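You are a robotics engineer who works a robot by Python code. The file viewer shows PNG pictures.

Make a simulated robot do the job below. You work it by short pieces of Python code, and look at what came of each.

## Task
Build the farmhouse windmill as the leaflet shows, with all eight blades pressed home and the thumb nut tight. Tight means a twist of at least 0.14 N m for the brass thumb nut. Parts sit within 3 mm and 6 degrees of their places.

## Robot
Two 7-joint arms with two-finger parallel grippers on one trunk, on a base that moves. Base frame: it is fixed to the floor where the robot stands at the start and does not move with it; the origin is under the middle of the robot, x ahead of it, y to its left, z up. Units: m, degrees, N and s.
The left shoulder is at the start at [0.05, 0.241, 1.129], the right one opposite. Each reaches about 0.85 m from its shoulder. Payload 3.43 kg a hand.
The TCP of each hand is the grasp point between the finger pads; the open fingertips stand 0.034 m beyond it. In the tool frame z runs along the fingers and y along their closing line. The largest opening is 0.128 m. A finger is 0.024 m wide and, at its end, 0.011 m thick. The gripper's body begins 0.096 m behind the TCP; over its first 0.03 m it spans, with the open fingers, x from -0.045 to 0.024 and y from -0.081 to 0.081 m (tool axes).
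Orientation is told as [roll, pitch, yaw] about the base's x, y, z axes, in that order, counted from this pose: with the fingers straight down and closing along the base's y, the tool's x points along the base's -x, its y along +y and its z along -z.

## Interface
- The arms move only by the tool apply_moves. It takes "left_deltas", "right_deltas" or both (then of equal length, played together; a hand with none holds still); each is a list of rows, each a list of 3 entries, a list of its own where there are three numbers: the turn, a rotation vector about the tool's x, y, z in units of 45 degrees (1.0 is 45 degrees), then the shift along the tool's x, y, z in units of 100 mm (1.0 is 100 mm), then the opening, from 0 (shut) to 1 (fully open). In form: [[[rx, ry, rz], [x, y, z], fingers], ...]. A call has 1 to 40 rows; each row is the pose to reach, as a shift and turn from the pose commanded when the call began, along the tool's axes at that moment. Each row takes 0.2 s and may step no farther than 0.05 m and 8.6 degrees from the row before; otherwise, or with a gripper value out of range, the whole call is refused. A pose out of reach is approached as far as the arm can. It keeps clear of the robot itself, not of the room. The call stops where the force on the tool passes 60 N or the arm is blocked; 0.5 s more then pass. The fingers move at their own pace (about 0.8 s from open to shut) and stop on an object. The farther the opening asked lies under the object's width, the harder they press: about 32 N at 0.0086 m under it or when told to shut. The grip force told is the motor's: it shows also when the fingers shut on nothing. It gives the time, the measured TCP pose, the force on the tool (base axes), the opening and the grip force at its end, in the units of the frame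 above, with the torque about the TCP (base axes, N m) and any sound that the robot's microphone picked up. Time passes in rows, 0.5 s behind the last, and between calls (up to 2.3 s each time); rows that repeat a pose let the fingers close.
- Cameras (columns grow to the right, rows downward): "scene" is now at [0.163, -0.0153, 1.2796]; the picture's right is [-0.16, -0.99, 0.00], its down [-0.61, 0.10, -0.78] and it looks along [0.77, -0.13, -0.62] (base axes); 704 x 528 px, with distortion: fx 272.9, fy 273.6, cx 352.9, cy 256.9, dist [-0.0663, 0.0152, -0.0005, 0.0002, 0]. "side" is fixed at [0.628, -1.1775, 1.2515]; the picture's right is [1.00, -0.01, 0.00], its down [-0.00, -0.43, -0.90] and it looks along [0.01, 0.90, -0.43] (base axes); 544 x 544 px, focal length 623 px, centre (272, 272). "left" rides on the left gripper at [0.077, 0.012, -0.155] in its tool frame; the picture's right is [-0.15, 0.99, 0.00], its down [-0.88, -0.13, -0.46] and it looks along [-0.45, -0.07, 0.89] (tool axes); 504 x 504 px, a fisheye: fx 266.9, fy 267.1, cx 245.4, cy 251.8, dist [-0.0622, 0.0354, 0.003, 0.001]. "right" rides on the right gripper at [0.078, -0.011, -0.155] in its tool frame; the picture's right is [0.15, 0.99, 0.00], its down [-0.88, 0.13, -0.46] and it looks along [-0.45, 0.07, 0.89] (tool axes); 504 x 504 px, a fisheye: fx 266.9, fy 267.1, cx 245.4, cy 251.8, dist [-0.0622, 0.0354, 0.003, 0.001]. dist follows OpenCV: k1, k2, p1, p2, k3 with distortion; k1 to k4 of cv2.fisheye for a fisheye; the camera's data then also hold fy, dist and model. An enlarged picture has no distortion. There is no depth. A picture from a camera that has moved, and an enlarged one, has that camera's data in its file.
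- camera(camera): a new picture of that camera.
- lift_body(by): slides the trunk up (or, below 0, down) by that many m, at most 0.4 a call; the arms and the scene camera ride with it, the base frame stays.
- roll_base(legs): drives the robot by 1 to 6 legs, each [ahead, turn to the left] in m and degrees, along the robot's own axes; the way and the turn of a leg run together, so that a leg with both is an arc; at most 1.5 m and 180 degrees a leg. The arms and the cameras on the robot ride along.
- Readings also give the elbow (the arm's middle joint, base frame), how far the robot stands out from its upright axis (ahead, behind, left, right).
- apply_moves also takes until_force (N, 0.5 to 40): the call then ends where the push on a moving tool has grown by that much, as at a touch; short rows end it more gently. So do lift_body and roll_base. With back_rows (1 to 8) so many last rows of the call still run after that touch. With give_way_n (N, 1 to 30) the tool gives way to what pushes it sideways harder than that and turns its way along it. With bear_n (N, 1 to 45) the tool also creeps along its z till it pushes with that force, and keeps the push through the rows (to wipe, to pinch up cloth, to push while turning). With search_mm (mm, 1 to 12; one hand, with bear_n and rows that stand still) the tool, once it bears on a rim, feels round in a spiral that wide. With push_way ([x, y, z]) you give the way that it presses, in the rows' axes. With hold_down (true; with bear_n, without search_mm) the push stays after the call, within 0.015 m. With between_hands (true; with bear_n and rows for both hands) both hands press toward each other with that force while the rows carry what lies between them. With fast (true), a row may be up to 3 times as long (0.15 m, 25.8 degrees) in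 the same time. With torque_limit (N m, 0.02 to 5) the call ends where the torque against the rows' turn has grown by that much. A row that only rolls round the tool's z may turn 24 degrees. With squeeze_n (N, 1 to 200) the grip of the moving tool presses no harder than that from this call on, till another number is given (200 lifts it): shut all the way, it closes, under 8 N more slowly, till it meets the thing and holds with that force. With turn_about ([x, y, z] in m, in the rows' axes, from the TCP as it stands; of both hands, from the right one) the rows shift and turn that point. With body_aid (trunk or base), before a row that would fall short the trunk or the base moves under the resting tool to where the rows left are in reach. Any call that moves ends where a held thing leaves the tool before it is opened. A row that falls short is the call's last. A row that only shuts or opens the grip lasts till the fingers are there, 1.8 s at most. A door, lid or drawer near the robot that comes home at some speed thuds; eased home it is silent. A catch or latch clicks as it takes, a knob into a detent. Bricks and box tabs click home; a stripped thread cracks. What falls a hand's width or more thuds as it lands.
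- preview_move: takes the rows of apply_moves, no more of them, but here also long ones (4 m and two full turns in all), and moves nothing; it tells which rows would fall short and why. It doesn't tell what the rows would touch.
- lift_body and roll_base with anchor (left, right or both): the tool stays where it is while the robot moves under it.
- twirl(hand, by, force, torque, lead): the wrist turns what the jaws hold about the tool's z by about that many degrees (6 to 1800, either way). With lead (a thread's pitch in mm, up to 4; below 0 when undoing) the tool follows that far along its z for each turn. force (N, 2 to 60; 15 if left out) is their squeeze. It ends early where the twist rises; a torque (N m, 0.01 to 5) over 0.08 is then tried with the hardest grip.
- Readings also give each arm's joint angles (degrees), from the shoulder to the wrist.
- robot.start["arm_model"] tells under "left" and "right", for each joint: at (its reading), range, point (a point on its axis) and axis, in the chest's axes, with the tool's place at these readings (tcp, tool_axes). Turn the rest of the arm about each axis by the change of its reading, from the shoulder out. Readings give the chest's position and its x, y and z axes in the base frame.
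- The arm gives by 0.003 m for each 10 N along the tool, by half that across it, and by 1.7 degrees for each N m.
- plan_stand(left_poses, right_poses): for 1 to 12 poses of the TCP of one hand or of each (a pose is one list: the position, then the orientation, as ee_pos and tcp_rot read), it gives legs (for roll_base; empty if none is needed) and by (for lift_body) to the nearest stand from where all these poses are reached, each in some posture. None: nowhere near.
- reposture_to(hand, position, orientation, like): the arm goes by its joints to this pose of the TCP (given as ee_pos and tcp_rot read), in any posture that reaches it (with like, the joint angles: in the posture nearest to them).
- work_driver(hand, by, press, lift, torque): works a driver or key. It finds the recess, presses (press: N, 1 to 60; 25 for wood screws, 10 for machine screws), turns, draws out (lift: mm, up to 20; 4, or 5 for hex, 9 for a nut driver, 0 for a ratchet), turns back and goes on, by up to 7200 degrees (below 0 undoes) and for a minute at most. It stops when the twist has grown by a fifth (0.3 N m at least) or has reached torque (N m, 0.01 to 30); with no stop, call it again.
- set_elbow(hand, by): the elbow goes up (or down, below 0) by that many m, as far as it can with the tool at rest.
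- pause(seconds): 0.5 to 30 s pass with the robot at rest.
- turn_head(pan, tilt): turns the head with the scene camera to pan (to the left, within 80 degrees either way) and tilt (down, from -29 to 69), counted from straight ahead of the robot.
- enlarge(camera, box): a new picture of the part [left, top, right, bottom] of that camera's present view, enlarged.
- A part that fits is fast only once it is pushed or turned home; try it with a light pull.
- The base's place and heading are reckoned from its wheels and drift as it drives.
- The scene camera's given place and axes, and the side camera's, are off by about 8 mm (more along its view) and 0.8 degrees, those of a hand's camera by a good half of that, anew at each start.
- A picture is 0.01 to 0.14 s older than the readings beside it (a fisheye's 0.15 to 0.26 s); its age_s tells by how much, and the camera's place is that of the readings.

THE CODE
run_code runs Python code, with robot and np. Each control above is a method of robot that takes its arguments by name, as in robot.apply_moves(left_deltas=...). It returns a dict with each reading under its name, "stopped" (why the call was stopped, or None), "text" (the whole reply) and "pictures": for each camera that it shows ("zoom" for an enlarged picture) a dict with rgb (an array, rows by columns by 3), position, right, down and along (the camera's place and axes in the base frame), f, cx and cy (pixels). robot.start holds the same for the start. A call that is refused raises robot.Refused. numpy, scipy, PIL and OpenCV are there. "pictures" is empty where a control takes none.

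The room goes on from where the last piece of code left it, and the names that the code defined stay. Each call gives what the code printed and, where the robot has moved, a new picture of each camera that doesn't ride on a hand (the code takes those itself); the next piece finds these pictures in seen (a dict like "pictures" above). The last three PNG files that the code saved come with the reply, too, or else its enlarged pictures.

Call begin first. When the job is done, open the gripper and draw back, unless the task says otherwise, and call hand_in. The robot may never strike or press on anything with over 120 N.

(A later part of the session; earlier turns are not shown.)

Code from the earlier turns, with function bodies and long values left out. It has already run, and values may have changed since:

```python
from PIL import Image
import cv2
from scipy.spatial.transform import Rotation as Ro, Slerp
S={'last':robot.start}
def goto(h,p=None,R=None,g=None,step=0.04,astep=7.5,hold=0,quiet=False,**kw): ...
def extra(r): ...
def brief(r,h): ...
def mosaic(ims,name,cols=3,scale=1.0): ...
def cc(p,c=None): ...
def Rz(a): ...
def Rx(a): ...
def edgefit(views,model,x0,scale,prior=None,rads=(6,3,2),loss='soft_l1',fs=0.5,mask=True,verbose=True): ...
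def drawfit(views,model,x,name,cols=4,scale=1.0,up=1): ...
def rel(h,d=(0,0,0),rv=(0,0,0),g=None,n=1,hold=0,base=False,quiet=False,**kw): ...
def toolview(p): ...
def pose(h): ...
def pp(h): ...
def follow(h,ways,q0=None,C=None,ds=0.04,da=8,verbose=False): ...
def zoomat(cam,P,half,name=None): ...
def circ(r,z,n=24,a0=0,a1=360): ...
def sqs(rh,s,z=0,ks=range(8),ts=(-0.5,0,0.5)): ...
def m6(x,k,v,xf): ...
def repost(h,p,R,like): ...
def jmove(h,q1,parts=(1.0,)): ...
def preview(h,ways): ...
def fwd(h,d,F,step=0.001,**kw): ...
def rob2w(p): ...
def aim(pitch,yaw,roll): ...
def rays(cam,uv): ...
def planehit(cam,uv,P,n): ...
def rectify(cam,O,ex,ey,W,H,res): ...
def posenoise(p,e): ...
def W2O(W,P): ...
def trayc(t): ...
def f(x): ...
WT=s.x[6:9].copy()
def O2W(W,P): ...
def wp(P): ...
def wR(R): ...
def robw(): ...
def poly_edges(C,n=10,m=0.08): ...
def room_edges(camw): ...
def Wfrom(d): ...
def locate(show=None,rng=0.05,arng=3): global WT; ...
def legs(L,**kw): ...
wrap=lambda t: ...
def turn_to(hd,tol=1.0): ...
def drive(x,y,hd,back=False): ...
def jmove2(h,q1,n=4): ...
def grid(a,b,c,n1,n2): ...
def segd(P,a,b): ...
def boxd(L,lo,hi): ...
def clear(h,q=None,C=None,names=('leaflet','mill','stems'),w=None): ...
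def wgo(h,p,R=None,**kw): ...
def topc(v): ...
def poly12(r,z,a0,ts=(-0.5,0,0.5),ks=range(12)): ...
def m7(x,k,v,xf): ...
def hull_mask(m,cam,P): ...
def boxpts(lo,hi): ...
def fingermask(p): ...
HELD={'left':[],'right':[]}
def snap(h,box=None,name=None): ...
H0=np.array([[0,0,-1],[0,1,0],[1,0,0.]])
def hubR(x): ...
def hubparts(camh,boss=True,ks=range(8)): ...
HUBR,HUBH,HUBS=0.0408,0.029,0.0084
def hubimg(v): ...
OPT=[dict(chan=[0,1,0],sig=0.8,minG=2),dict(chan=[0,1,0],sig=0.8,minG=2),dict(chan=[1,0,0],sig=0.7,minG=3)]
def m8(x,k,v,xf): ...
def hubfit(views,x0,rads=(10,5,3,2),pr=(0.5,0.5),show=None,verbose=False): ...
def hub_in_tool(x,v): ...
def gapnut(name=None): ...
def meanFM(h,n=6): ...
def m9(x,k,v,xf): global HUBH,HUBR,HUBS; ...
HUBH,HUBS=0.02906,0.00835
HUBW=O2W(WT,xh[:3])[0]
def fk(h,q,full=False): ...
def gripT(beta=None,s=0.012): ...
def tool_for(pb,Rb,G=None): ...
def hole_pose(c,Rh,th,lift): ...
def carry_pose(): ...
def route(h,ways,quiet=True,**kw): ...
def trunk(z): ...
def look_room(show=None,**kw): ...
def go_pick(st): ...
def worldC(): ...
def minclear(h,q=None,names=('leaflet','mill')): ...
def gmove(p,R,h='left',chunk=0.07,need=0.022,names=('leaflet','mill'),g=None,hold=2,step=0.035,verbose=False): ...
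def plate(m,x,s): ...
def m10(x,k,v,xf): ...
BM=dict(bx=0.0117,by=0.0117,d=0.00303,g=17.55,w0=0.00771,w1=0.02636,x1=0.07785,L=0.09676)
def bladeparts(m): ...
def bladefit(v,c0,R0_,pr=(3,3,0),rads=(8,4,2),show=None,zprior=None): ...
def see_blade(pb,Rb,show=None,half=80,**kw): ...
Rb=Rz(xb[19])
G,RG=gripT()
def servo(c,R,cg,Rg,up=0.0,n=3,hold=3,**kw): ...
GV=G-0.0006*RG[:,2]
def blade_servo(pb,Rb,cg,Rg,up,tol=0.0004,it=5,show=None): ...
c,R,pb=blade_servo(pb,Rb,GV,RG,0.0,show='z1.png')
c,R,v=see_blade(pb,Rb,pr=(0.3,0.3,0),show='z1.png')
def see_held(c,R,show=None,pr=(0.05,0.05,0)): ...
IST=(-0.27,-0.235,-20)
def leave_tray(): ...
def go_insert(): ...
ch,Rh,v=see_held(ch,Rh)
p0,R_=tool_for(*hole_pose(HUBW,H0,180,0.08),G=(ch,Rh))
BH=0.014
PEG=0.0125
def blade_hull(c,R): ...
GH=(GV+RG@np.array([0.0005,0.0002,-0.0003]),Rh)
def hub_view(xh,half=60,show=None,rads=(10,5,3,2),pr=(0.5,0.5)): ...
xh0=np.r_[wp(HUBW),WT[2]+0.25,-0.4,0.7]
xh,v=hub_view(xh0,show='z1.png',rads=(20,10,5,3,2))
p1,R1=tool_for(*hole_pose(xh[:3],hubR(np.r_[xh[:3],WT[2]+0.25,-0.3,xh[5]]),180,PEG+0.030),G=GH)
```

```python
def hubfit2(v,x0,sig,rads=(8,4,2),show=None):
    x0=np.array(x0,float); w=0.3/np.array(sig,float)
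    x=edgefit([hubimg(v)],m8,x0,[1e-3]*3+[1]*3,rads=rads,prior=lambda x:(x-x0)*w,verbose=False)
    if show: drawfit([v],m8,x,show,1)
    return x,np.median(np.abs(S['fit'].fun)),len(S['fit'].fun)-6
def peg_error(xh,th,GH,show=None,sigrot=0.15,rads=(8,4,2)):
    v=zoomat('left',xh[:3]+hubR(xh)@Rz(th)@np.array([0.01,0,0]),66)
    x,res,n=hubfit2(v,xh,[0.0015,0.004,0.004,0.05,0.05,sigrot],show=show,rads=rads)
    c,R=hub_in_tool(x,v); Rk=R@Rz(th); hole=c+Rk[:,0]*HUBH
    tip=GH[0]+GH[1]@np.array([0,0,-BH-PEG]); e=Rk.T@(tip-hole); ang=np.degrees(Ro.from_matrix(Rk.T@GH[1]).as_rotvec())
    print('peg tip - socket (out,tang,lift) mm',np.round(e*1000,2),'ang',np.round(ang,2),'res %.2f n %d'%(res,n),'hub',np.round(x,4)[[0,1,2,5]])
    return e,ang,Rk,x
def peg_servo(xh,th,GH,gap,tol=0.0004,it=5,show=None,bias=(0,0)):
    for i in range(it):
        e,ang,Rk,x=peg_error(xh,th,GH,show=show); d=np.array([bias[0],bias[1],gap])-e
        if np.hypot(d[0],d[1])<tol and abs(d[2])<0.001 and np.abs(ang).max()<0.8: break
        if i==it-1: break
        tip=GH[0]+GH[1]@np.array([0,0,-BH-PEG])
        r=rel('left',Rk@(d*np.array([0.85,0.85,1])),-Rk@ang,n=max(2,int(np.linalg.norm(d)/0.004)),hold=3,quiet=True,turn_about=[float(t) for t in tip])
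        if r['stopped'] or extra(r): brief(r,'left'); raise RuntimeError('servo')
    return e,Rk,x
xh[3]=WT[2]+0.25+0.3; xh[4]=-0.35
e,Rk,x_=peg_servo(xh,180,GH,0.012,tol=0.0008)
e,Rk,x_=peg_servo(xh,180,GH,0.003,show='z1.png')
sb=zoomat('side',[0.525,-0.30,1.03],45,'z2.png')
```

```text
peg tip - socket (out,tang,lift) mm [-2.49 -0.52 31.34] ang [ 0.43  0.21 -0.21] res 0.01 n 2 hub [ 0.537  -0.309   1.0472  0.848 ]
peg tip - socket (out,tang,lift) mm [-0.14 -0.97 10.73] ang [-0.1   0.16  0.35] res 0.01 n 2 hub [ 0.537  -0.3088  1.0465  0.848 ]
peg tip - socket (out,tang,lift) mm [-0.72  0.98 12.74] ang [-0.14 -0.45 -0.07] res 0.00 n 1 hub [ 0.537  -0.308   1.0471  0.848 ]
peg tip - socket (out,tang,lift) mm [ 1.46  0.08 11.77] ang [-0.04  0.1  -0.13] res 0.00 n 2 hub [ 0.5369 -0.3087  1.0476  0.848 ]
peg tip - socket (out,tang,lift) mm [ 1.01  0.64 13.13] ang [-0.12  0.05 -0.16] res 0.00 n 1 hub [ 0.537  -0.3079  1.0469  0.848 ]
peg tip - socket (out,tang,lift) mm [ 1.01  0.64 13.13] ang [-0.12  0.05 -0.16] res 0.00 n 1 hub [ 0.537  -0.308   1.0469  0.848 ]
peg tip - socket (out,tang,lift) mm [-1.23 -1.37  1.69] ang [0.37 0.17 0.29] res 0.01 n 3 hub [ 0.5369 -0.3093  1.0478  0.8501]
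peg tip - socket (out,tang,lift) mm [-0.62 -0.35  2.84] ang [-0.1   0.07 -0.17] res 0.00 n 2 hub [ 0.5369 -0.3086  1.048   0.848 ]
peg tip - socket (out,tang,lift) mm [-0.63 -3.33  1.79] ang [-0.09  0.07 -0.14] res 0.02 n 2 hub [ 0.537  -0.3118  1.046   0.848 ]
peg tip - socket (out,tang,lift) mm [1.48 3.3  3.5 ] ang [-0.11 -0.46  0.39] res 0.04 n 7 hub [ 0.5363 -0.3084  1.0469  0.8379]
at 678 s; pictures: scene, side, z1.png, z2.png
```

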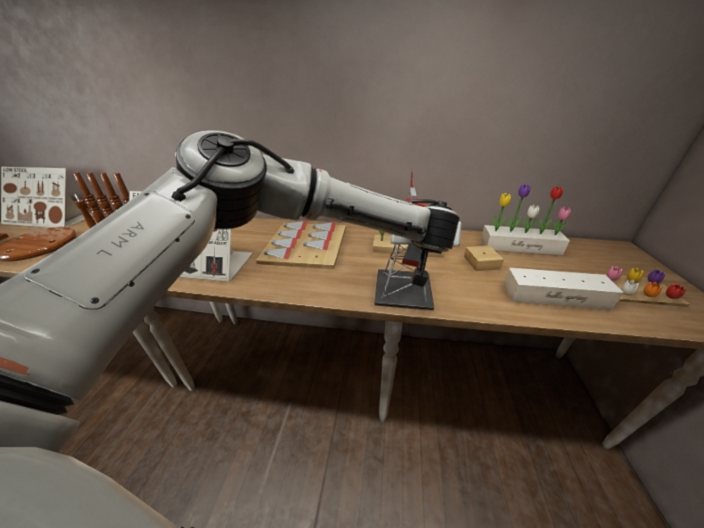

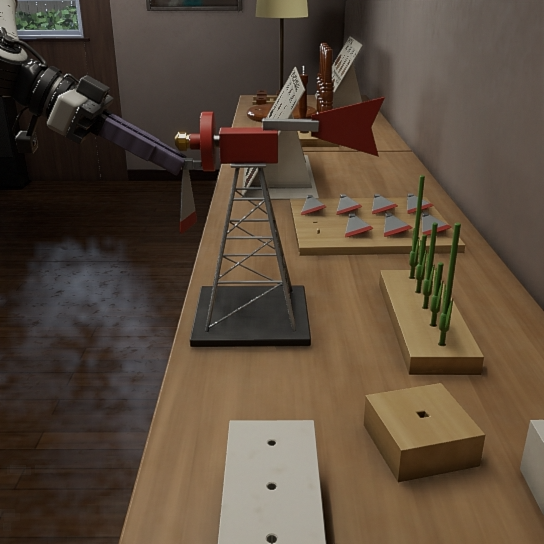

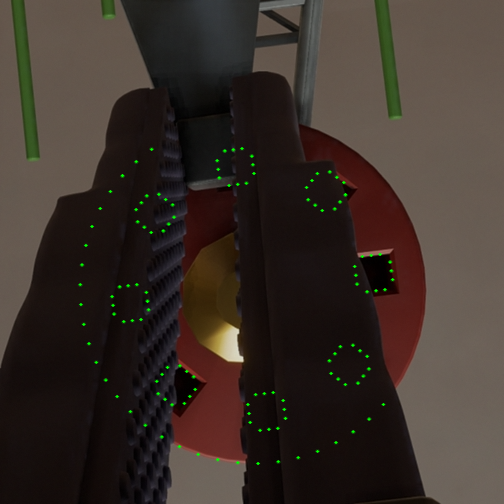

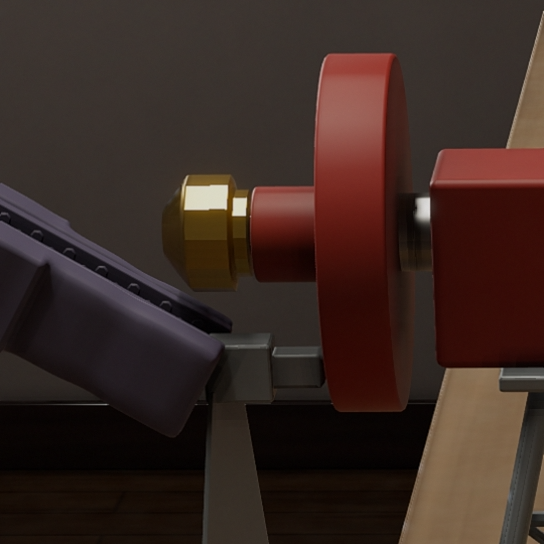

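```python
def hubparts(camh,boss=True,ks=range(8)):
    P,T=circ(HUBR,-0.0005,120); proj_=(P[:,:2]@camh[:2])/HUBR
    P[proj_>HUBR,2]=-0.0155
    P2,T2=sqs(HUBH,HUBS,z=-0.0012,ks=ks,ts=(-0.65,-0.22,0.22,0.65))
    kind=np.r_[np.zeros(len(P),int),np.full(len(P2),2)]; P=np.r_[P,P2];T=np.r_[T,T2]
    keep=np.ones(len(P),bool)
    for hh,rr in ((0.008,0.012),(0.018,0.012),(0.0215,0.0145),(0.032,0.0145),(0.039,0.008)):
        q=P+(camh-P)*((hh-P[:,2])/(camh[2]-P[:,2]))[:,None]; keep&=(np.hypot(q[:,0],q[:,1])>rr)
    return P[keep],T[keep],kind[keep]
def fingermask(p):
    m=np.zeros(p['rgb'].shape[:2],np.uint8); cam=cc(toolview(p)); w=p.get('gw',0.05)/2
    for s in(-1,1):
        hull_mask(m,cam,boxpts([-.012,s*(w-.0002),-.005],[.012,s*(w+.0115),.0342]))
        hull_mask(m,cam,boxpts([-.013,s*(w-.0002),-.096],[.013,s*(w+.016),.003]))
    hull_mask(m,cam,boxpts([-.03,-.081,-.11],[.024,.081,-.094]))
    for P in p.get('held',[]): hull_mask(m,cam,P)
    return cv2.dilate(m,np.ones((7,7),np.uint8))>0
def drawobs(v,name):
    im=np.ascontiguousarray(np.clip(v['rgb']*1.6,0,255).astype(np.uint8)); m=fingermask(v); im[m]=(im[m]*0.7+np.array([0,0,50])).astype(np.uint8)
    for u in S['obs'][0][1]: cv2.circle(im,(int(u[0]*16),int(u[1]*16)),20,(0,255,0),-1,cv2.LINE_AA,4)
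    Image.fromarray(im).save(name)
def peg_error(xh,th,GH,show=None,sigrot=0.15,rads=(12,6,3,2)):
    v=zoomat('left',xh[:3]+hubR(xh)@Rz(th)@np.array([0.005,0,0]),66)
    x,res,n=hubfit2(v,xh,[0.0015,0.004,0.004,0.05,0.05,sigrot],rads=rads)
    if show: drawobs(v,show)
    c,R=hub_in_tool(x,v); Rk=R@Rz(th); hole=c+Rk[:,0]*HUBH
    tip=GH[0]+GH[1]@np.array([0,0,-BH-PEG]); e=Rk.T@(tip-hole); ang=np.degrees(Ro.from_matrix(Rk.T@GH[1]).as_rotvec())
    print('peg tip - socket (out,tang,lift) mm',np.round(e*1000,2),'ang',np.round(ang,2),'res %.2f n %d'%(res,n),'hub',np.round(x,4)[[0,1,2,5]])
    if n<18 or res>0.5: drawobs(v,'bad.png'); raise RuntimeError('poor hub fit')
    return e,ang,Rk,x
e,ang,Rk,x_=peg_error(xh,180,GH,show='z1.png')
```

```text
peg tip - socket (out,tang,lift) mm [1.66 3.45 4.26] ang [-0.11 -0.47  0.59] res 0.11 n 53 hub [ 0.537  -0.3083  1.0471  0.6403]
at 678 s; pictures: z1.png
```

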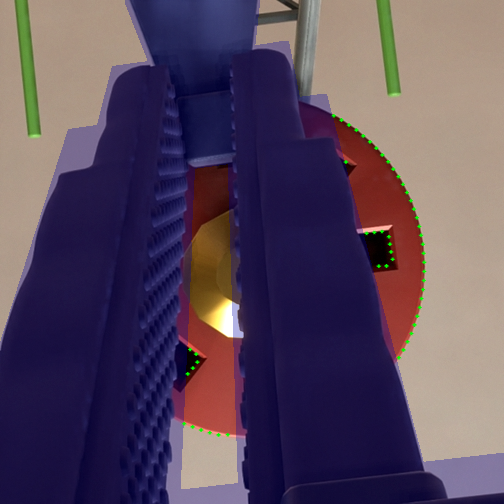

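```python
xh[5]=0.75
e,Rk,x_=peg_servo(xh,180,GH,0.003,show='z1.png')
sb=zoomat('side',[0.525,-0.30,1.03],45,'z2.png')
```

```text
peg tip - socket (out,tang,lift) mm [1.67 3.41 4.05] ang [-0.11 -0.47  0.58] res 0.12 n 53 hub [ 0.5368 -0.3083  1.0471  0.6539]
peg tip - socket (out,tang,lift) mm [-0.27  0.19  4.76] ang [-0.14 -0.03  0.02] res 0.14 n 40 hub [ 0.5384 -0.3072  1.0465  0.6504]
peg tip - socket (out,tang,lift) mm [-0.3   0.06  2.73] ang [ 0.28  0.35 -0.05] res 0.15 n 40 hub [ 0.5382 -0.3083  1.0476  0.6773]
at 681 s; pictures: scene, side, z1.png, z2.png
```

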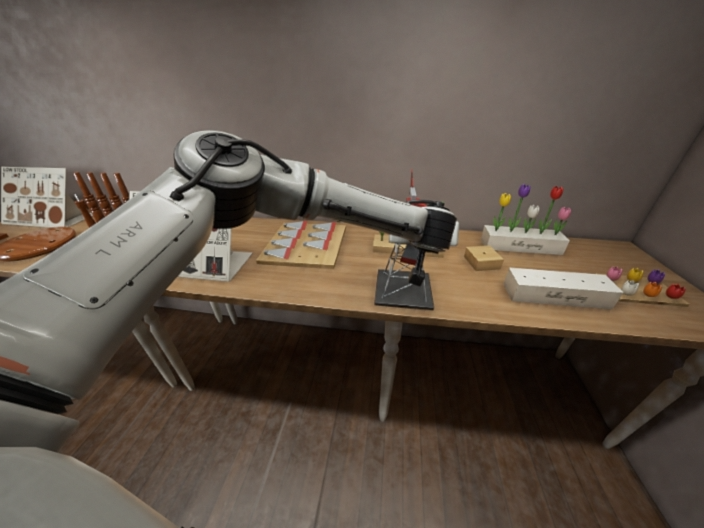

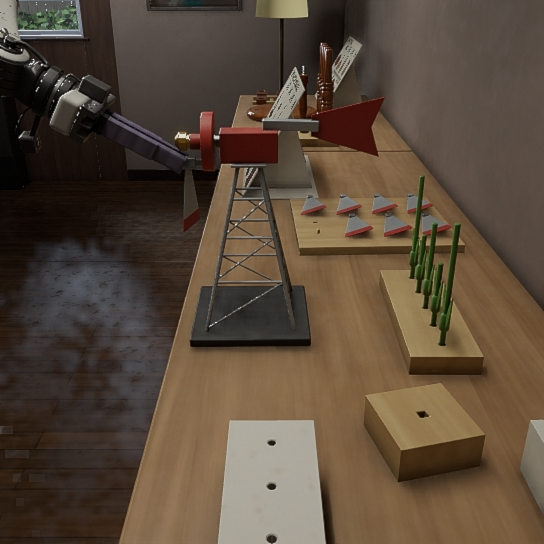

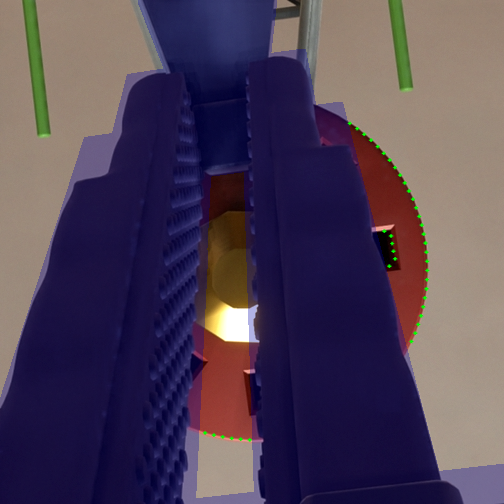

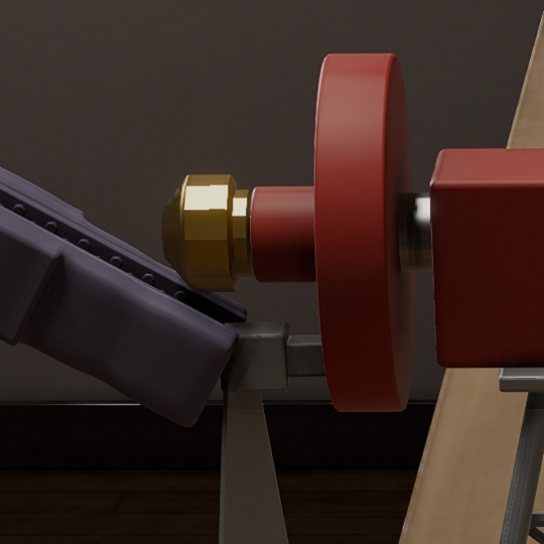

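```python
p_a=pose('left')[0]
r=rel('left',-Rk[:,2]*0.009,n=18,until_force=3); pp('left'); print(pose('left')[0]-p_a)
sb2=zoomat('side',[0.525,-0.30,1.03],45,'z2.png')
F,M=meanFM('left',3); print(np.round(F,1),np.round(M,2))
```

```text
left t 684.3 pos [0.4856, -0.3099, 1.0328] rot [-1.2, -60.3, 2.5] F [-1.2, -0.2, -0.8] M [0.01, 0.02, -0.01] w 0.0118 gf 32.4 q [105, 15, -122, 72, 47, -61, 100] stop None
left cam-pose [ 0.4859 -0.3088  1.0324] [ -1.09 -60.28   2.55]
[ 7.49104951e-03  9.97153591e-04 -7.17950923e-05]
[-1.3 -0.2 -1.1] [-0.    0.   -0.01]
at 686 s; pictures: scene, side, z2.png
```

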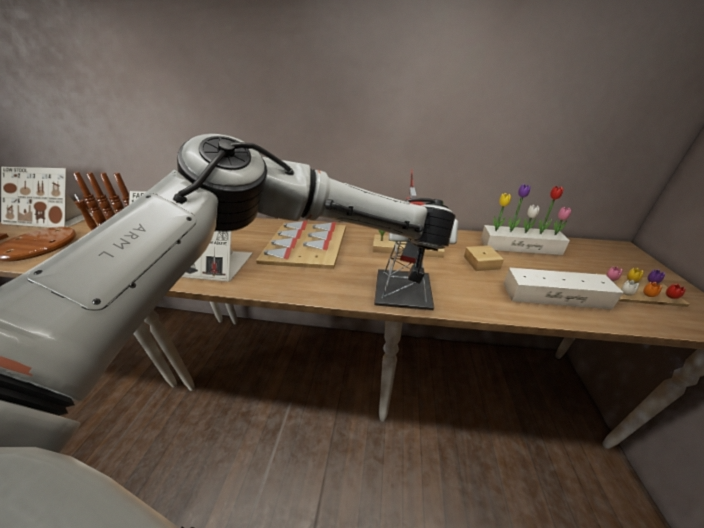

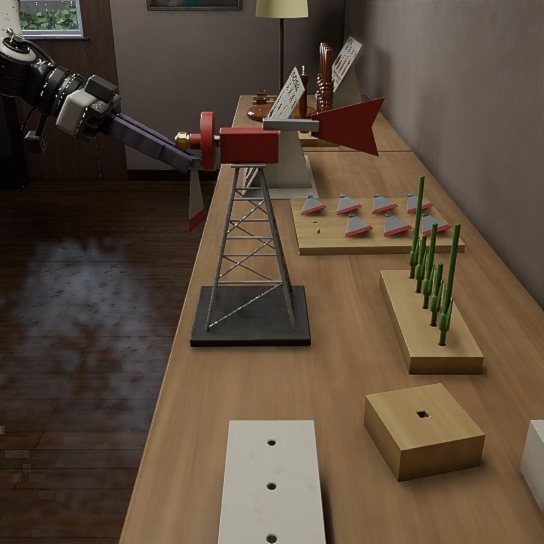

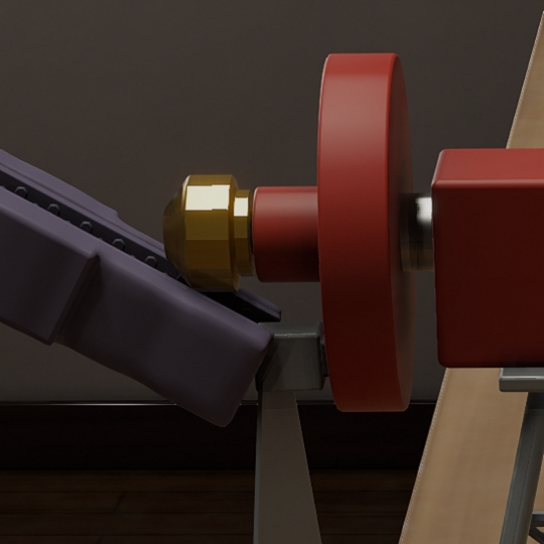

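```python
r=rel('left',g=0.15,hold=4)
r=rel('left',Rk[:,2]*0.014,n=5,hold=2)
HELD['left']=[]
s_a=zoomat('side',[0.525,-0.30,1.03],45)
r=rel('left',Rk[:,0]*0.007,g=0.0,n=3,hold=4)
r=rel('left',-Rk[:,2]*0.014,n=28,until_force=2.5)
s_b=zoomat('side',[0.525,-0.30,1.03],45); mosaic([s_a,s_b],'m.png',2)
```

```text
left t 687.2 pos [0.486, -0.3097, 1.0325] rot [-1.2, -60.3, 2.5] F [1.0, 0.5, 0.5] M [-0.01, -0.02, 0.0] w 0.0189 gf 0.2 q [105, 15, -122, 72, 47, -61, 100] stop None
left t 688.7 pos [0.4721, -0.31, 1.032] rot [-1.1, -60.3, 2.5] F [1.2, -0.3, -0.5] M [-0.02, 0.01, -0.01] w 0.0189 gf 0.1 q [106, 16, -122, 76, 46, -63, 102] stop None
left t 690.2 pos [0.4725, -0.3108, 1.0246] rot [-1.1, -60.4, 2.4] F [-0.5, -0.6, 0.0] M [-0.02, 0.02, 0.0] w 0.0 gf 25.0 q [105, 16, -122, 75, 45, -63, 102] stop None
left t 696.0 pos [0.4858, -0.3101, 1.025] rot [-1.2, -60.4, 2.6] F [-0.7, -0.9, -0.7] M [0.0, -0.01, -0.02] w 0.0 gf 25.2 q [104, 15, -122, 72, 46, -61, 101] stop stopped in row 27 (left hand): the force on the tool changed by as much as was asked; the commanded pose now lies on the row's line, as far along as the tool got heard: snap stopped in row 27 (left hand): the force on the tool changed by as much as was asked; the commanded pose now lies on the row's line, as far along as the tool got
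at 696 s; pictures: scene, side, m.png
```

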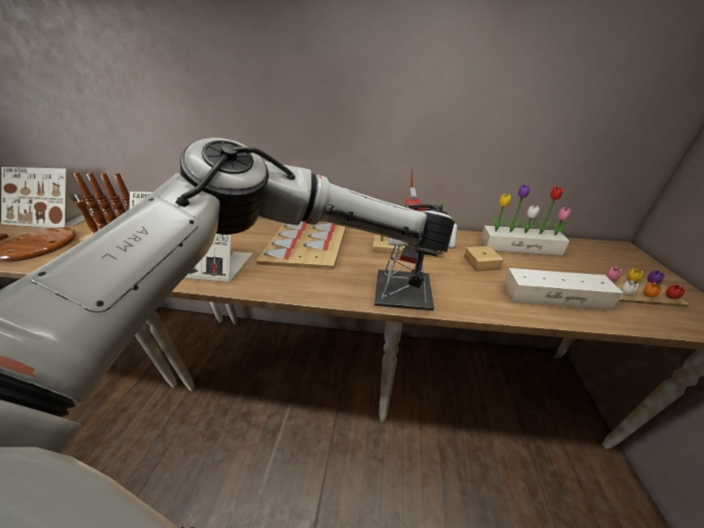

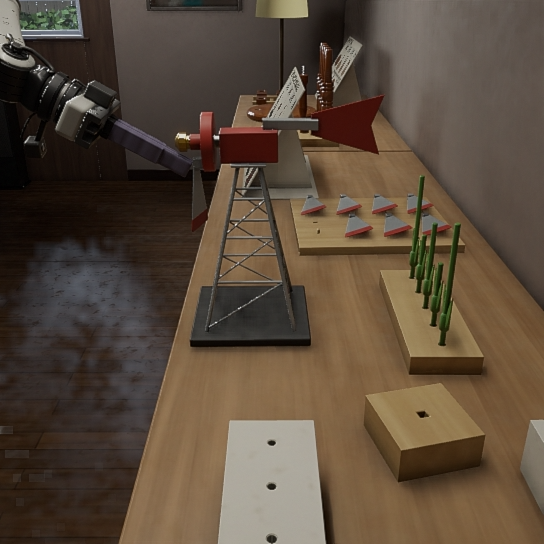

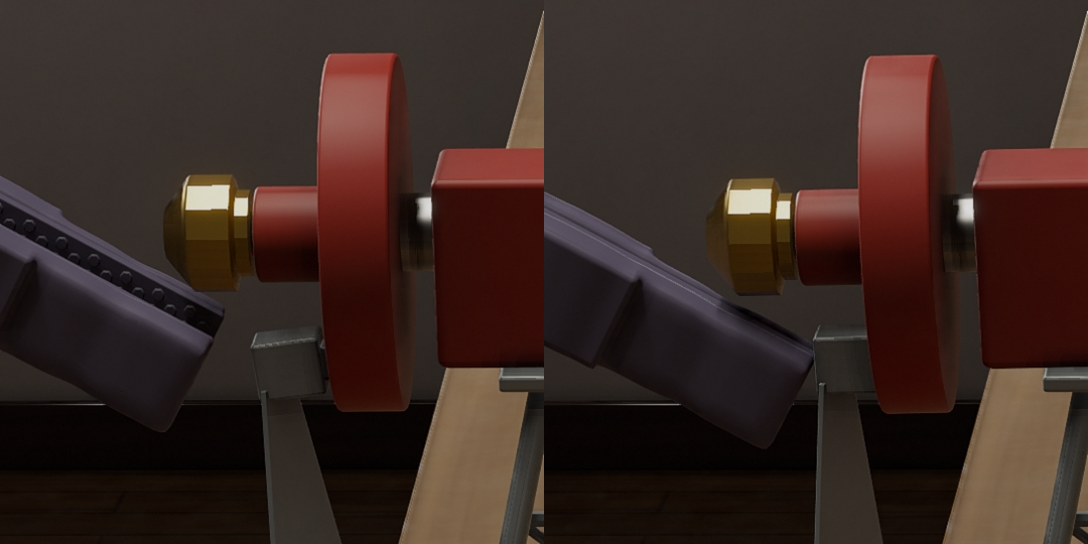

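```python
r=rel('left',-Rk[:,2]*0.005,n=14,until_force=5.5)
s_a=zoomat('side',[0.525,-0.30,1.03],45)
r=rel('left',Rk[:,2]*0.05,n=8,hold=2)
s_b=zoomat('side',[0.525,-0.30,1.03],45); mosaic([s_a,s_b],'m.png',2)
r=rel('left',g=0.7,hold=4)
v=zoomat('left',xh[:3]+[0,0,-0.03],95,'z1.png')
```

```text
left t 699.0 pos [0.4852, -0.3097, 1.0261] rot [-1.2, -60.3, 2.6] F [-0.9, 1.2, 0.2] M [0.02, 0.02, 0.01] w 0.0 gf 24.6 q [104, 15, -122, 72, 46, -61, 101] stop stopped in row 12 (left hand): the force on the tool changed by as much as was asked; the commanded pose now lies on the row's line, as far along as the tool got stopped in row 12 (left hand): the force on the tool changed by as much as was asked; the commanded pose now lies on the row's line, as far along as the tool got
left t 701.3 pos [0.4341, -0.3128, 1.0259] rot [-1.1, -60.3, 2.6] F [-1.1, -0.2, 0.2] M [0.03, -0.03, -0.03] w 0.0 gf 24.9 q [106, 18, -121, 85, 44, -69, 107] stop None
left t 703.3 pos [0.4341, -0.3128, 1.0262] rot [-1.2, -60.3, 2.6] F [-0.2, 0.0, -0.2] M [0.01, -0.03, 0.02] w 0.0895 gf 0.1 q [106, 18, -121, 85, 44, -69, 107] stop None
at 703 s; pictures: scene, side, m.png, z1.png
```

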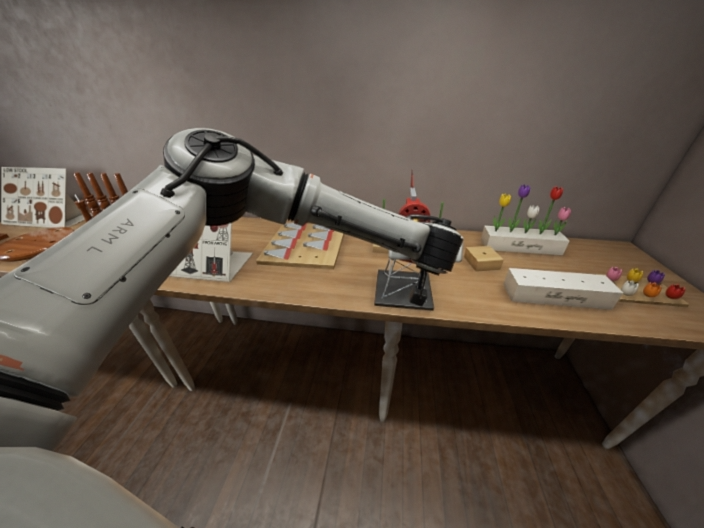

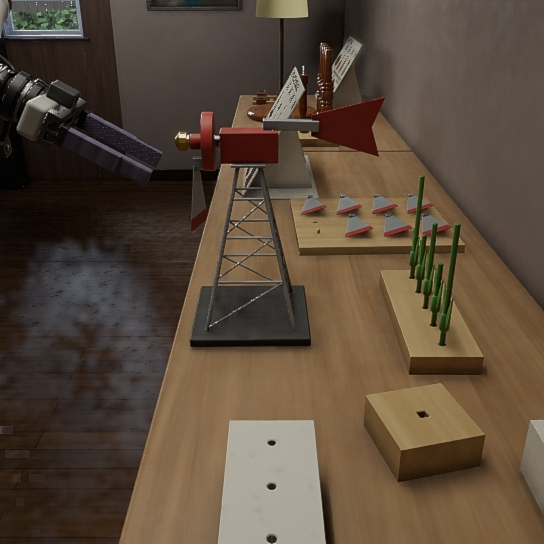

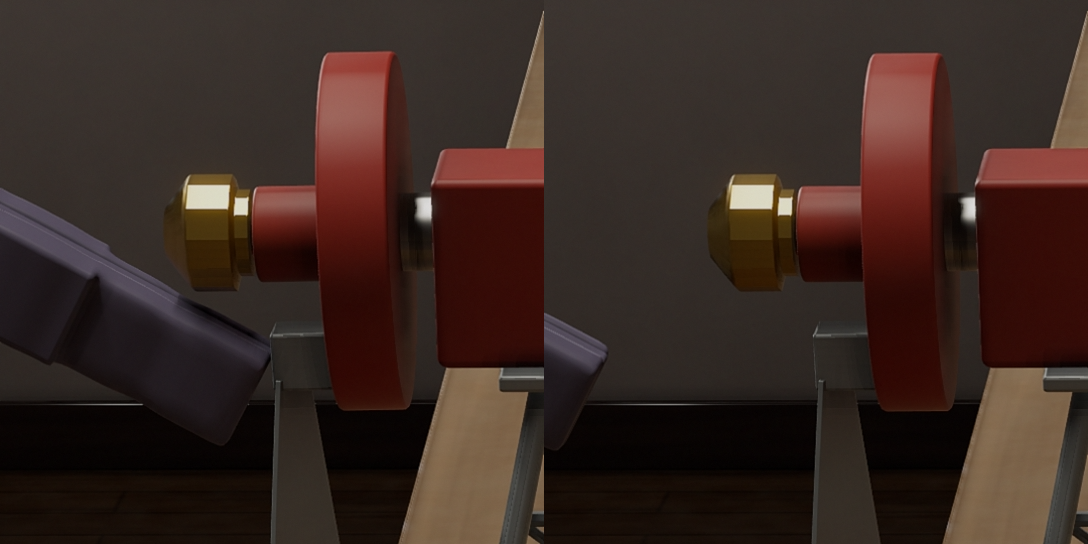

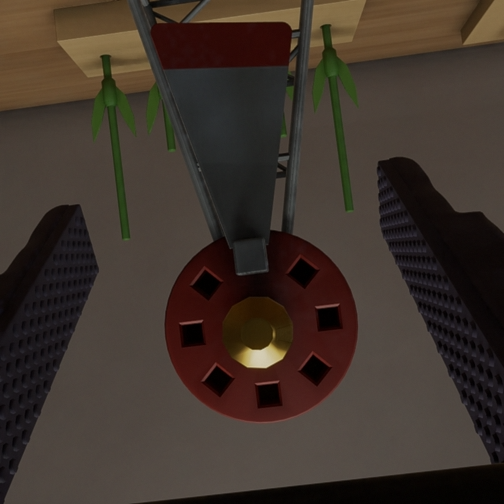

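```python
FILLED=[]   # socket angles (deg, hub frame at the time) that hold a blade
def m8(x,k,v,xf):
    cam=cc(v); camh=hubR(xf).T@(cam['position']-xf[:3]); P,T,kind=hubparts(camh,ks=[k for k in range(8) if 45*k not in FILLED])
    keep=np.ones(len(P),bool)
    for th in FILLED:
        for hh in (0.0,0.007,0.014):
            q=(P+(camh-P)*((hh-P[:,2])/(camh[2]-P[:,2]))[:,None])@Rz(th)
            wid=np.where(q[:,0]<0.0335,0.0078,0.0088+(q[:,0]-0.0325)*0.24)
            keep&=~((q[:,0]>0.021)&(np.abs(q[:,1])<wid))
    P,T,kind=P[keep],T[keep],kind[keep]; R=hubR(x)
    return cam,P@R.T+x[:3],T@R.T,[OPT[i] for i in kind]
FILLED=[180]
def hub_servo(xh,th,G,lift,tol=0.0005,it=5,sigrot=3,show=None):
    """bring blade-frame G (in tool) to socket th at the given lift, by the hub fit"""
    for i in range(it):
        v=zoomat('left',xh[:3],66); xh,res,n=hubfit2(v,xh,[0.003,0.004,0.004,0.05,0.05,sigrot],rads=(12,6,3,2))
        if show: drawobs(v,show)
        if n<25 or res>0.5: drawobs(v,'bad.png'); raise RuntimeError('poor hub fit %d %.2f'%(n,res))
        c,R=hub_in_tool(xh,v); cb,Rb_=hole_pose(c,R,th,lift); e=Rb_.T@(G[0]-cb); ang=np.degrees(Ro.from_matrix(Rb_.T@G[1]).as_rotvec())
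        print(' err',np.round(e*1000,2),'ang',np.round(ang,2),'n',n,'res %.2f'%res,np.round(xh,4)[[0,1,2,5]])
        if np.linalg.norm(e)<tol*1.5 and np.abs(ang).max()<0.8 or i==it-1: break
        r=rel('left',-Rb_@(e*(1 if np.linalg.norm(e)>0.003 else 0.85)),-Rb_@ang,n=max(2,int(np.linalg.norm(e)/0.005)),hold=3,quiet=True,turn_about=[float(t) for t in G[0]])
        if r['stopped'] or extra(r): brief(r,'left'); raise RuntimeError('servo')
    return xh,c,R,Rb_
G9=gripT(s=0.0095)
x_,c,R,Rk=hub_servo(xh,180,G9,0.012,tol=0.001,show='z1.png')
x_,c,R,Rk=hub_servo(x_,180,G9,0.001,show='z1.png')
sb=zoomat('side',[0.525,-0.30,1.03],45,'z2.png')
```

```text
err [ 3.78  0.86 45.14] ang [-0.08  0.08  0.5 ] n 222 res 0.14 [ 0.5359 -0.3073  1.0489  0.0177]
 err [ 0.85 -0.16 -0.08] ang [-0.   -0.15 -0.01] n 222 res 0.13 [ 0.5362 -0.307   1.0466  0.0259]
 err [ 0.81 -0.2  11.1 ] ang [ 0.02 -0.19 -0.  ] n 222 res 0.13 [ 0.5364 -0.307   1.0466  0.0185]
 err [ 0.13 -0.47 -1.38] ang [ 0.16 -0.18 -0.05] n 222 res 0.12 [ 0.537  -0.3085  1.0474  0.0343]
 err [-0.19  0.52 -0.07] ang [ 0.    0.36 -0.08] n 222 res 0.14 [ 0.5378 -0.3078  1.0486  0.0687]
at 708 s; pictures: scene, side, z1.png, z2.png
```

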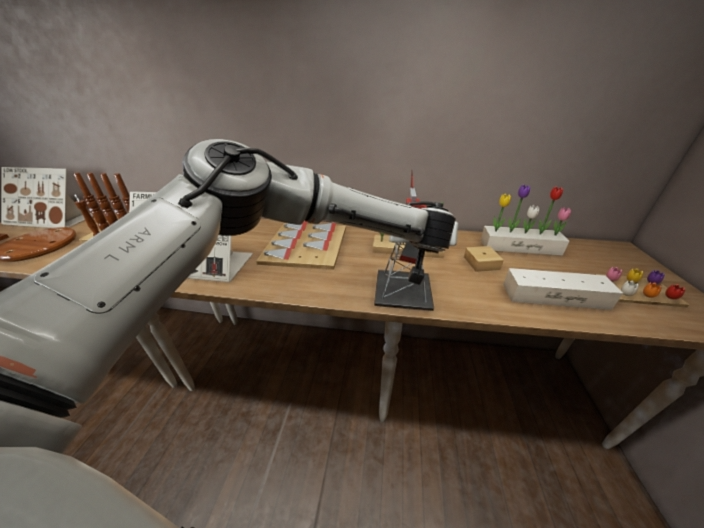

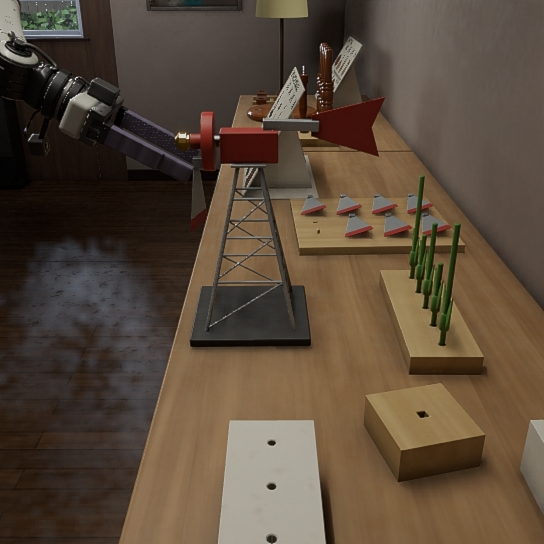

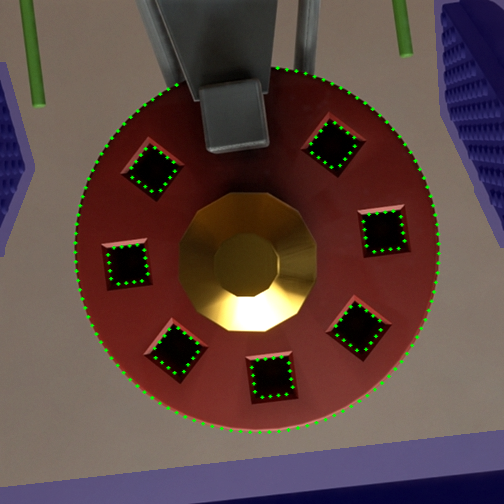

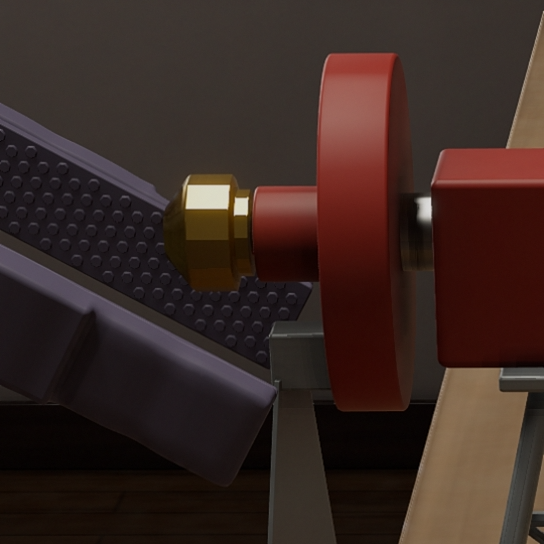

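```python
import inspect
v=snap('left')
```

```text
save (p, name)
rpy2R (rpy)
R2rpy (R)
upd (r)
pose (h)
mkrows (p0, Ra, p1, Rb, g, step=0.04, astep=7.5, nmin=1)
brief (r, h)
goto (h, p=None, R=None, g=None, step=0.04, astep=7.5, hold=0, quiet=False, **kw)
zoom (cam, box, name)
ray (p, u, v)
proj (p, P)
tri (*obs)
onz (p, u, v, z)
onplane (p, u, v, P, n)
fk (h, q, full=False)
chest ()
ik (h, p, R, C=None, q0=None, n=12, seed=0, ret_all=False)
extra (r)
jpath (h, q0, q1, n=11)
snap (h, box=None, name=None)
settle (h, n=3)
mosaic (ims, name, cols=3, scale=1.0)
cc (p, c=None)
boxsil (c, R, dims, cam, top=False)
edgepts (c, R, dims, e, ts, rr=0.0, cam=None)
findedge (img, uv, n, rad, sig=0.8, minG=4, chan=None, sign=0)
Rz (a)
Ry (a)
Rx (a)
f (x)
fingermask (p)
edgefit (views, model, x0, scale, prior=None, rads=(6, 3, 2), loss='soft_l1', fs=0.5, mask=True, verbose=True)
drawfit (views, model, x, name, cols=4, scale=1.0, up=1)
boxmodel (c, R, dims, cf, Rf, df, camf, n=8, top=False, rr=0.001, skip=None)
m1 (x, k, v, xf)
m2 (x, k, v, xf)
fine (h, p, R=None, g=None, tol=0.0004, atol=0.25, n=3, quiet=False, **kw)
rel (h, d=(0, 0, 0), rv=(0, 0, 0), g=None, n=1, hold=0, base=False, quiet=False, **kw)
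toolview (p)
getmount (ps)
m3 (x, k, v, xf)
cornerfit (v, uvs, loc, x0, R_=array([[-1.,  0.,  0.],
       [ 0.,  1.,  0.],
       [ 0.,  0., -1.]]))
rawpose (h)
campose (h, p)
pp (h)
follow (h, ways, q0=None, C=None, ds=0.04, da=8, verbose=False)
zoomat (cam, P, half, name=None)
C_ (x, y, hd, z)
RH (roll=0)
drive (x, y, hd, back=False)
trim (views, pts, W=504)
m4 (x, k, v, xf)
sp (u, v, y=-0.3017)
shaft_tip ()
shift (a, b, box)
circ (r, z, n=24, a0=0, a1=360)
sqs (rh, s, z=0, ks=range(0, 8), ts=(-0.5, 0, 0.5))
m5 (x, k, v, xf)
m6 (x, k, v, xf)
repost (h, p, R, like)
jmove (h, q1, parts=(1.0,))
preview (h, ways)
fwd (h, d, F, step=0.001, **kw)
rob2w (p)
aim (pitch, yaw, roll)
rays (cam, uv)
planehit (cam, uv, P, n)
rectify (cam, O, ex, ey, W, H, res)
posenoise (p, e)
W2O (W, P)
trayc (t)
O2W (W, P)
wp (P)
wR (R)
robw ()
poly_edges (C, n=10, m=0.08)
room_edges (camw)
Wfrom (d)
locate (show=None, rng=0.05, arng=3)
legs (L, **kw)
wrap (t)
turn_to (hd, tol=1.0)
jmove2 (h, q1, n=4)
grid (a, b, c, n1, n2)
segd (P, a, b)
boxd (L, lo, hi)
clear (h, q=None, C=None, names=('leaflet', 'mill', 'stems'), w=None)
wgo (h, p, R=None, **kw)
topc (v)
poly12 (r, z, a0, ts=(-0.5, 0, 0.5), ks=range(0, 12))
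m7 (x, k, v, xf)
hull_mask (m, cam, P)
boxpts (lo, hi)
hubR (x)
hubparts (camh, boss=True, ks=range(0, 8))
m8 (x, k, v, xf)
hubimg (v)
hubfit (views, x0, rads=(10, 5, 3, 2), pr=(0.5, 0.5), show=None, verbose=False)
hub_in_tool (x, v)
gapnut (name=None)
meanFM (h, n=6)
m9 (x, k, v, xf)
gripT (beta=None, s=0.012)
tool_for (pb, Rb, G=None)
hole_pose (c, Rh, th, lift)
carry_pose ()
route (h, ways, quiet=True, **kw)
trunk (z)
look_room (show=None, **kw)
go_pick (st)
worldC ()
minclear (h, q=None, names=('leaflet', 'mill'))
gmove (p, R, h='left', chunk=0.07, need=0.022, names=('leaflet', 'mill'), g=None, hold=2, step=0.035, verbose=False)
plate (m, x, s)
bladeparts (m)
m10 (x, k, v, xf)
bladefit (v, c0, R0_, pr=(3, 3, 0), rads=(8, 4, 2), show=None, zprior=None)
see_blade (pb, Rb, show=None, half=80, **kw)
servo (c, R, cg, Rg, up=0.0, n=3, hold=3, **kw)
blade_servo (pb, Rb, cg, Rg, up, tol=0.0004, it=5, show=None)
see_held (c, R, show=None, pr=(0.05, 0.05, 0))
leave_tray ()
go_insert ()
blade_hull (c, R)
hub_view (xh, half=60, show=None, rads=(10, 5, 3, 2), pr=(0.5, 0.5))
hubfit2 (v, x0, sig, rads=(8, 4, 2), show=None)
peg_error (xh, th, GH, show=None, sigrot=0.15, rads=(12, 6, 3, 2))
drawobs (v, name)
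hub_servo (xh, th, G, lift, tol=0.0005, it=5, sigrot=3, show=None)
at 708 s; pictures: none, as the robot has not moved
```

```python
print(np.round(xh,4),np.round(x_,4),FILLED,HELD, np.round(Rk,3), np.round(c,4))
pp('left'); brief(S['last'],'left')
v=snap('left',name='a.png')
v2=zoomat('left',xh[:3],70,'b.png')
v3=zoomat('side',[0.525,-0.30,1.0],90,'c.png')
```

```text
[ 0.537  -0.3081  1.0475  1.5593 -0.35    0.75  ] [ 0.5378 -0.3078  1.0486  1.6595 -0.4591  0.0687] [180] {'left': [], 'right': []} [[ 0.869 -0.001  0.495]
 [-0.001 -1.    -0.   ]
 [ 0.495 -0.001 -0.869]] [-0.038   0.0006  0.0313]
left cam-pose [ 0.492  -0.3097  1.0307] [ 2.000e-02 -6.082e+01  1.640e+00]
left t 708.0 pos [0.4913, -0.312, 1.0304] rot [-0.1, -60.8, 1.6] F [-0.1, 0.2, 0.2] M [0.0, -0.04, -0.01] w 0.0895 gf 0.0 q [104, 15, -122, 70, 46, -61, 99] stop None
at 708 s; pictures: a.png, b.png, c.png
```

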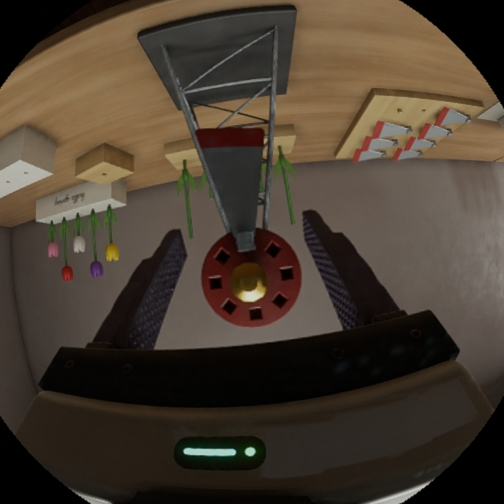

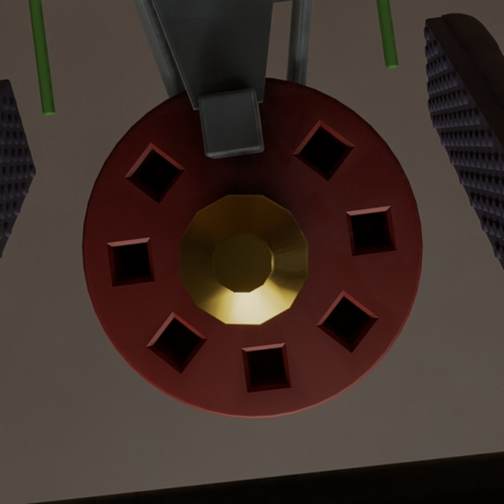

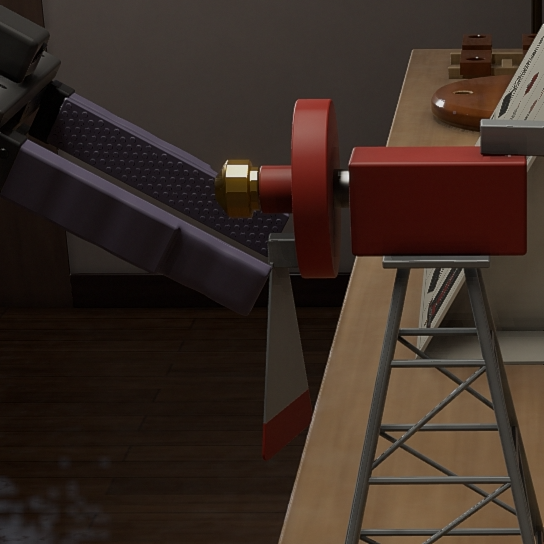

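```python
r=rel('left',g=0.17,hold=4)
F0,M0=meanFM('left',3); print(F0,M0)
r=rel('left',g=0.0,hold=5)
F1,M1=meanFM('left',3); print(F1-F0,M1-M0)
v3=zoomat('side',[0.525,-0.30,1.03],45,'c.png')
r=rel('left',Rk[:,2]*0.003,n=8,hold=2,until_force=2.0)
F2,M2=meanFM('left',3); print(F2-F0,M2-M0)
v4=zoomat('side',[0.525,-0.30,1.03],45,'d.png')
```

```text
left t 709.8 pos [0.4913, -0.3121, 1.0305] rot [-0.1, -60.8, 1.6] F [-0.9, -0.6, -0.6] M [-0.01, 0.01, 0.03] w 0.0219 gf 0.1 q [104, 15, -122, 70, 46, -61, 99] stop None
[ 0.         -0.66666667  0.56666667] [-1.66666667e-02  3.33333333e-03  1.15648232e-18]
left t 713.1 pos [0.4912, -0.3122, 1.0305] rot [0.0, -60.8, 1.5] F [-0.3, 0.2, -0.9] M [-0.02, -0.02, 0.02] w 0.0119 gf 31.6 q [104, 15, -122, 70, 46, -61, 99] stop None
[-0.36666667  0.23333333 -0.3       ] [ 1.00000000e-02  3.66666667e-02 -1.15648232e-18]
left t 716.6 pos [0.4878, -0.3113, 1.0309] rot [0.0, -60.7, 1.5] F [0.1, -0.1, 0.1] M [0.01, 0.0, -0.06] w 0.0118 gf 32.3 q [104, 15, -122, 71, 46, -61, 99] stop stopped in row 7 (left hand): the force on the tool changed by as much as was asked; the commanded pose now lies on the row's line, as far along as the tool got stopped in row 7 (left hand): the force on the tool changed by as much as was asked; the commanded pose now lies on the row's line, as far along as the tool got
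[-0.06666667  0.83333333 -0.53333333] [ 2.66666667e-02  8.67361738e-19 -1.66666667e-02]
at 718 s; pictures: scene, side, c.png, d.png
```

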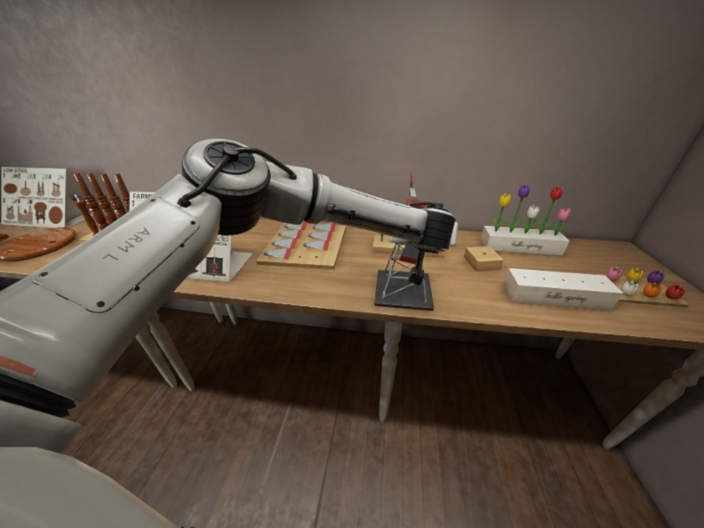

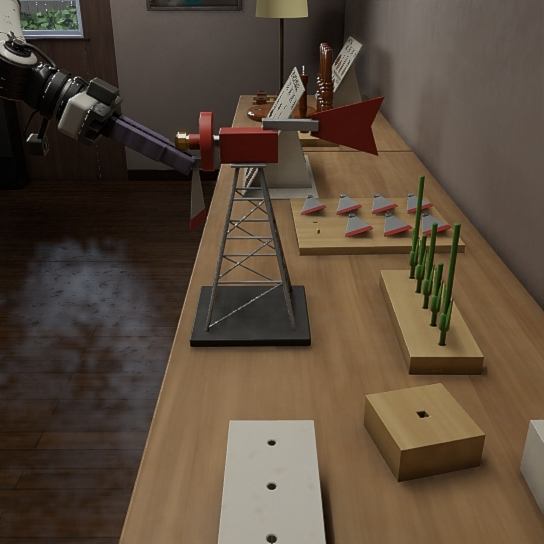

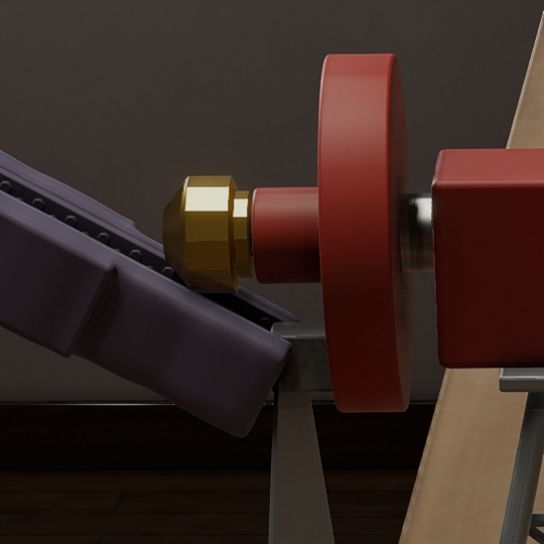

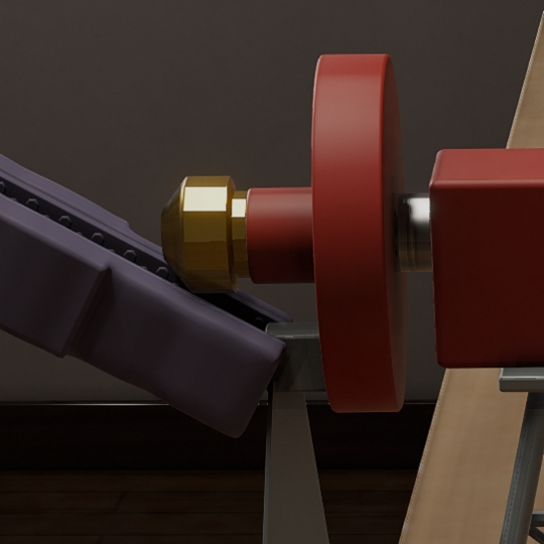

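```python
r=rel('left',-Rk[:,2]*0.001,n=2,hold=1,quiet=True)
r=rel('left',g=0.16,hold=3)
r=rel('left',Rk[:,0]*0.0015,n=2,hold=2,quiet=True)
cax=c-Rk[:,0]*0.0015
p0,R0_=pose('left')
ways=[]
for a in (15,30,45):
    dR=Ro.from_rotvec(np.radians(a)*Rk[:,2]).as_matrix()
    ways.append((p0+R0_@(cax-dR@cax),R0_@dR))
for o in follow('left',ways): print(o)
r=rel('left',(0,0,0),Rk[:,2]*20,n=10,hold=2,turn_about=[float(t) for t in cax],until_force=3)
v=snap('left',name='a.png'); v3=zoomat('side',[0.525,-0.30,1.03],45,'c.png')
```

```text
left t 720.2 pos [0.4898, -0.311, 1.0282] rot [0.1, -60.8, 1.5] F [0.5, -0.4, 0.0] M [-0.02, -0.03, 0.0] w 0.0208 gf 0.1 q [104, 15, -122, 71, 46, -61, 99] stop None
(np.float64(27.4), np.float64(0.0), array([ 102,   21, -117,   75,   39,  -56,  112]), array([ 0.16, -0.03,  1.23]))
(np.float64(32.4), np.float64(0.0), array([  98,   27, -112,   79,   30,  -51,  125]), array([ 0.16, -0.01,  1.21]))
(np.float64(33.3), np.float64(0.0), array([  92,   31, -105,   82,   18,  -46,  139]), array([0.16, 0.02, 1.19]))
left t 723.7 pos [0.4909, -0.3166, 1.0301] rot [-36.3, -55.0, 32.8] F [-0.3, 0.6, 0.5] M [0.0, -0.03, -0.01] w 0.0209 gf 0.4 q [101, 22, -117, 76, 36, -54, 117] stop None
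at 724 s; pictures: scene, side, a.png, c.png
```

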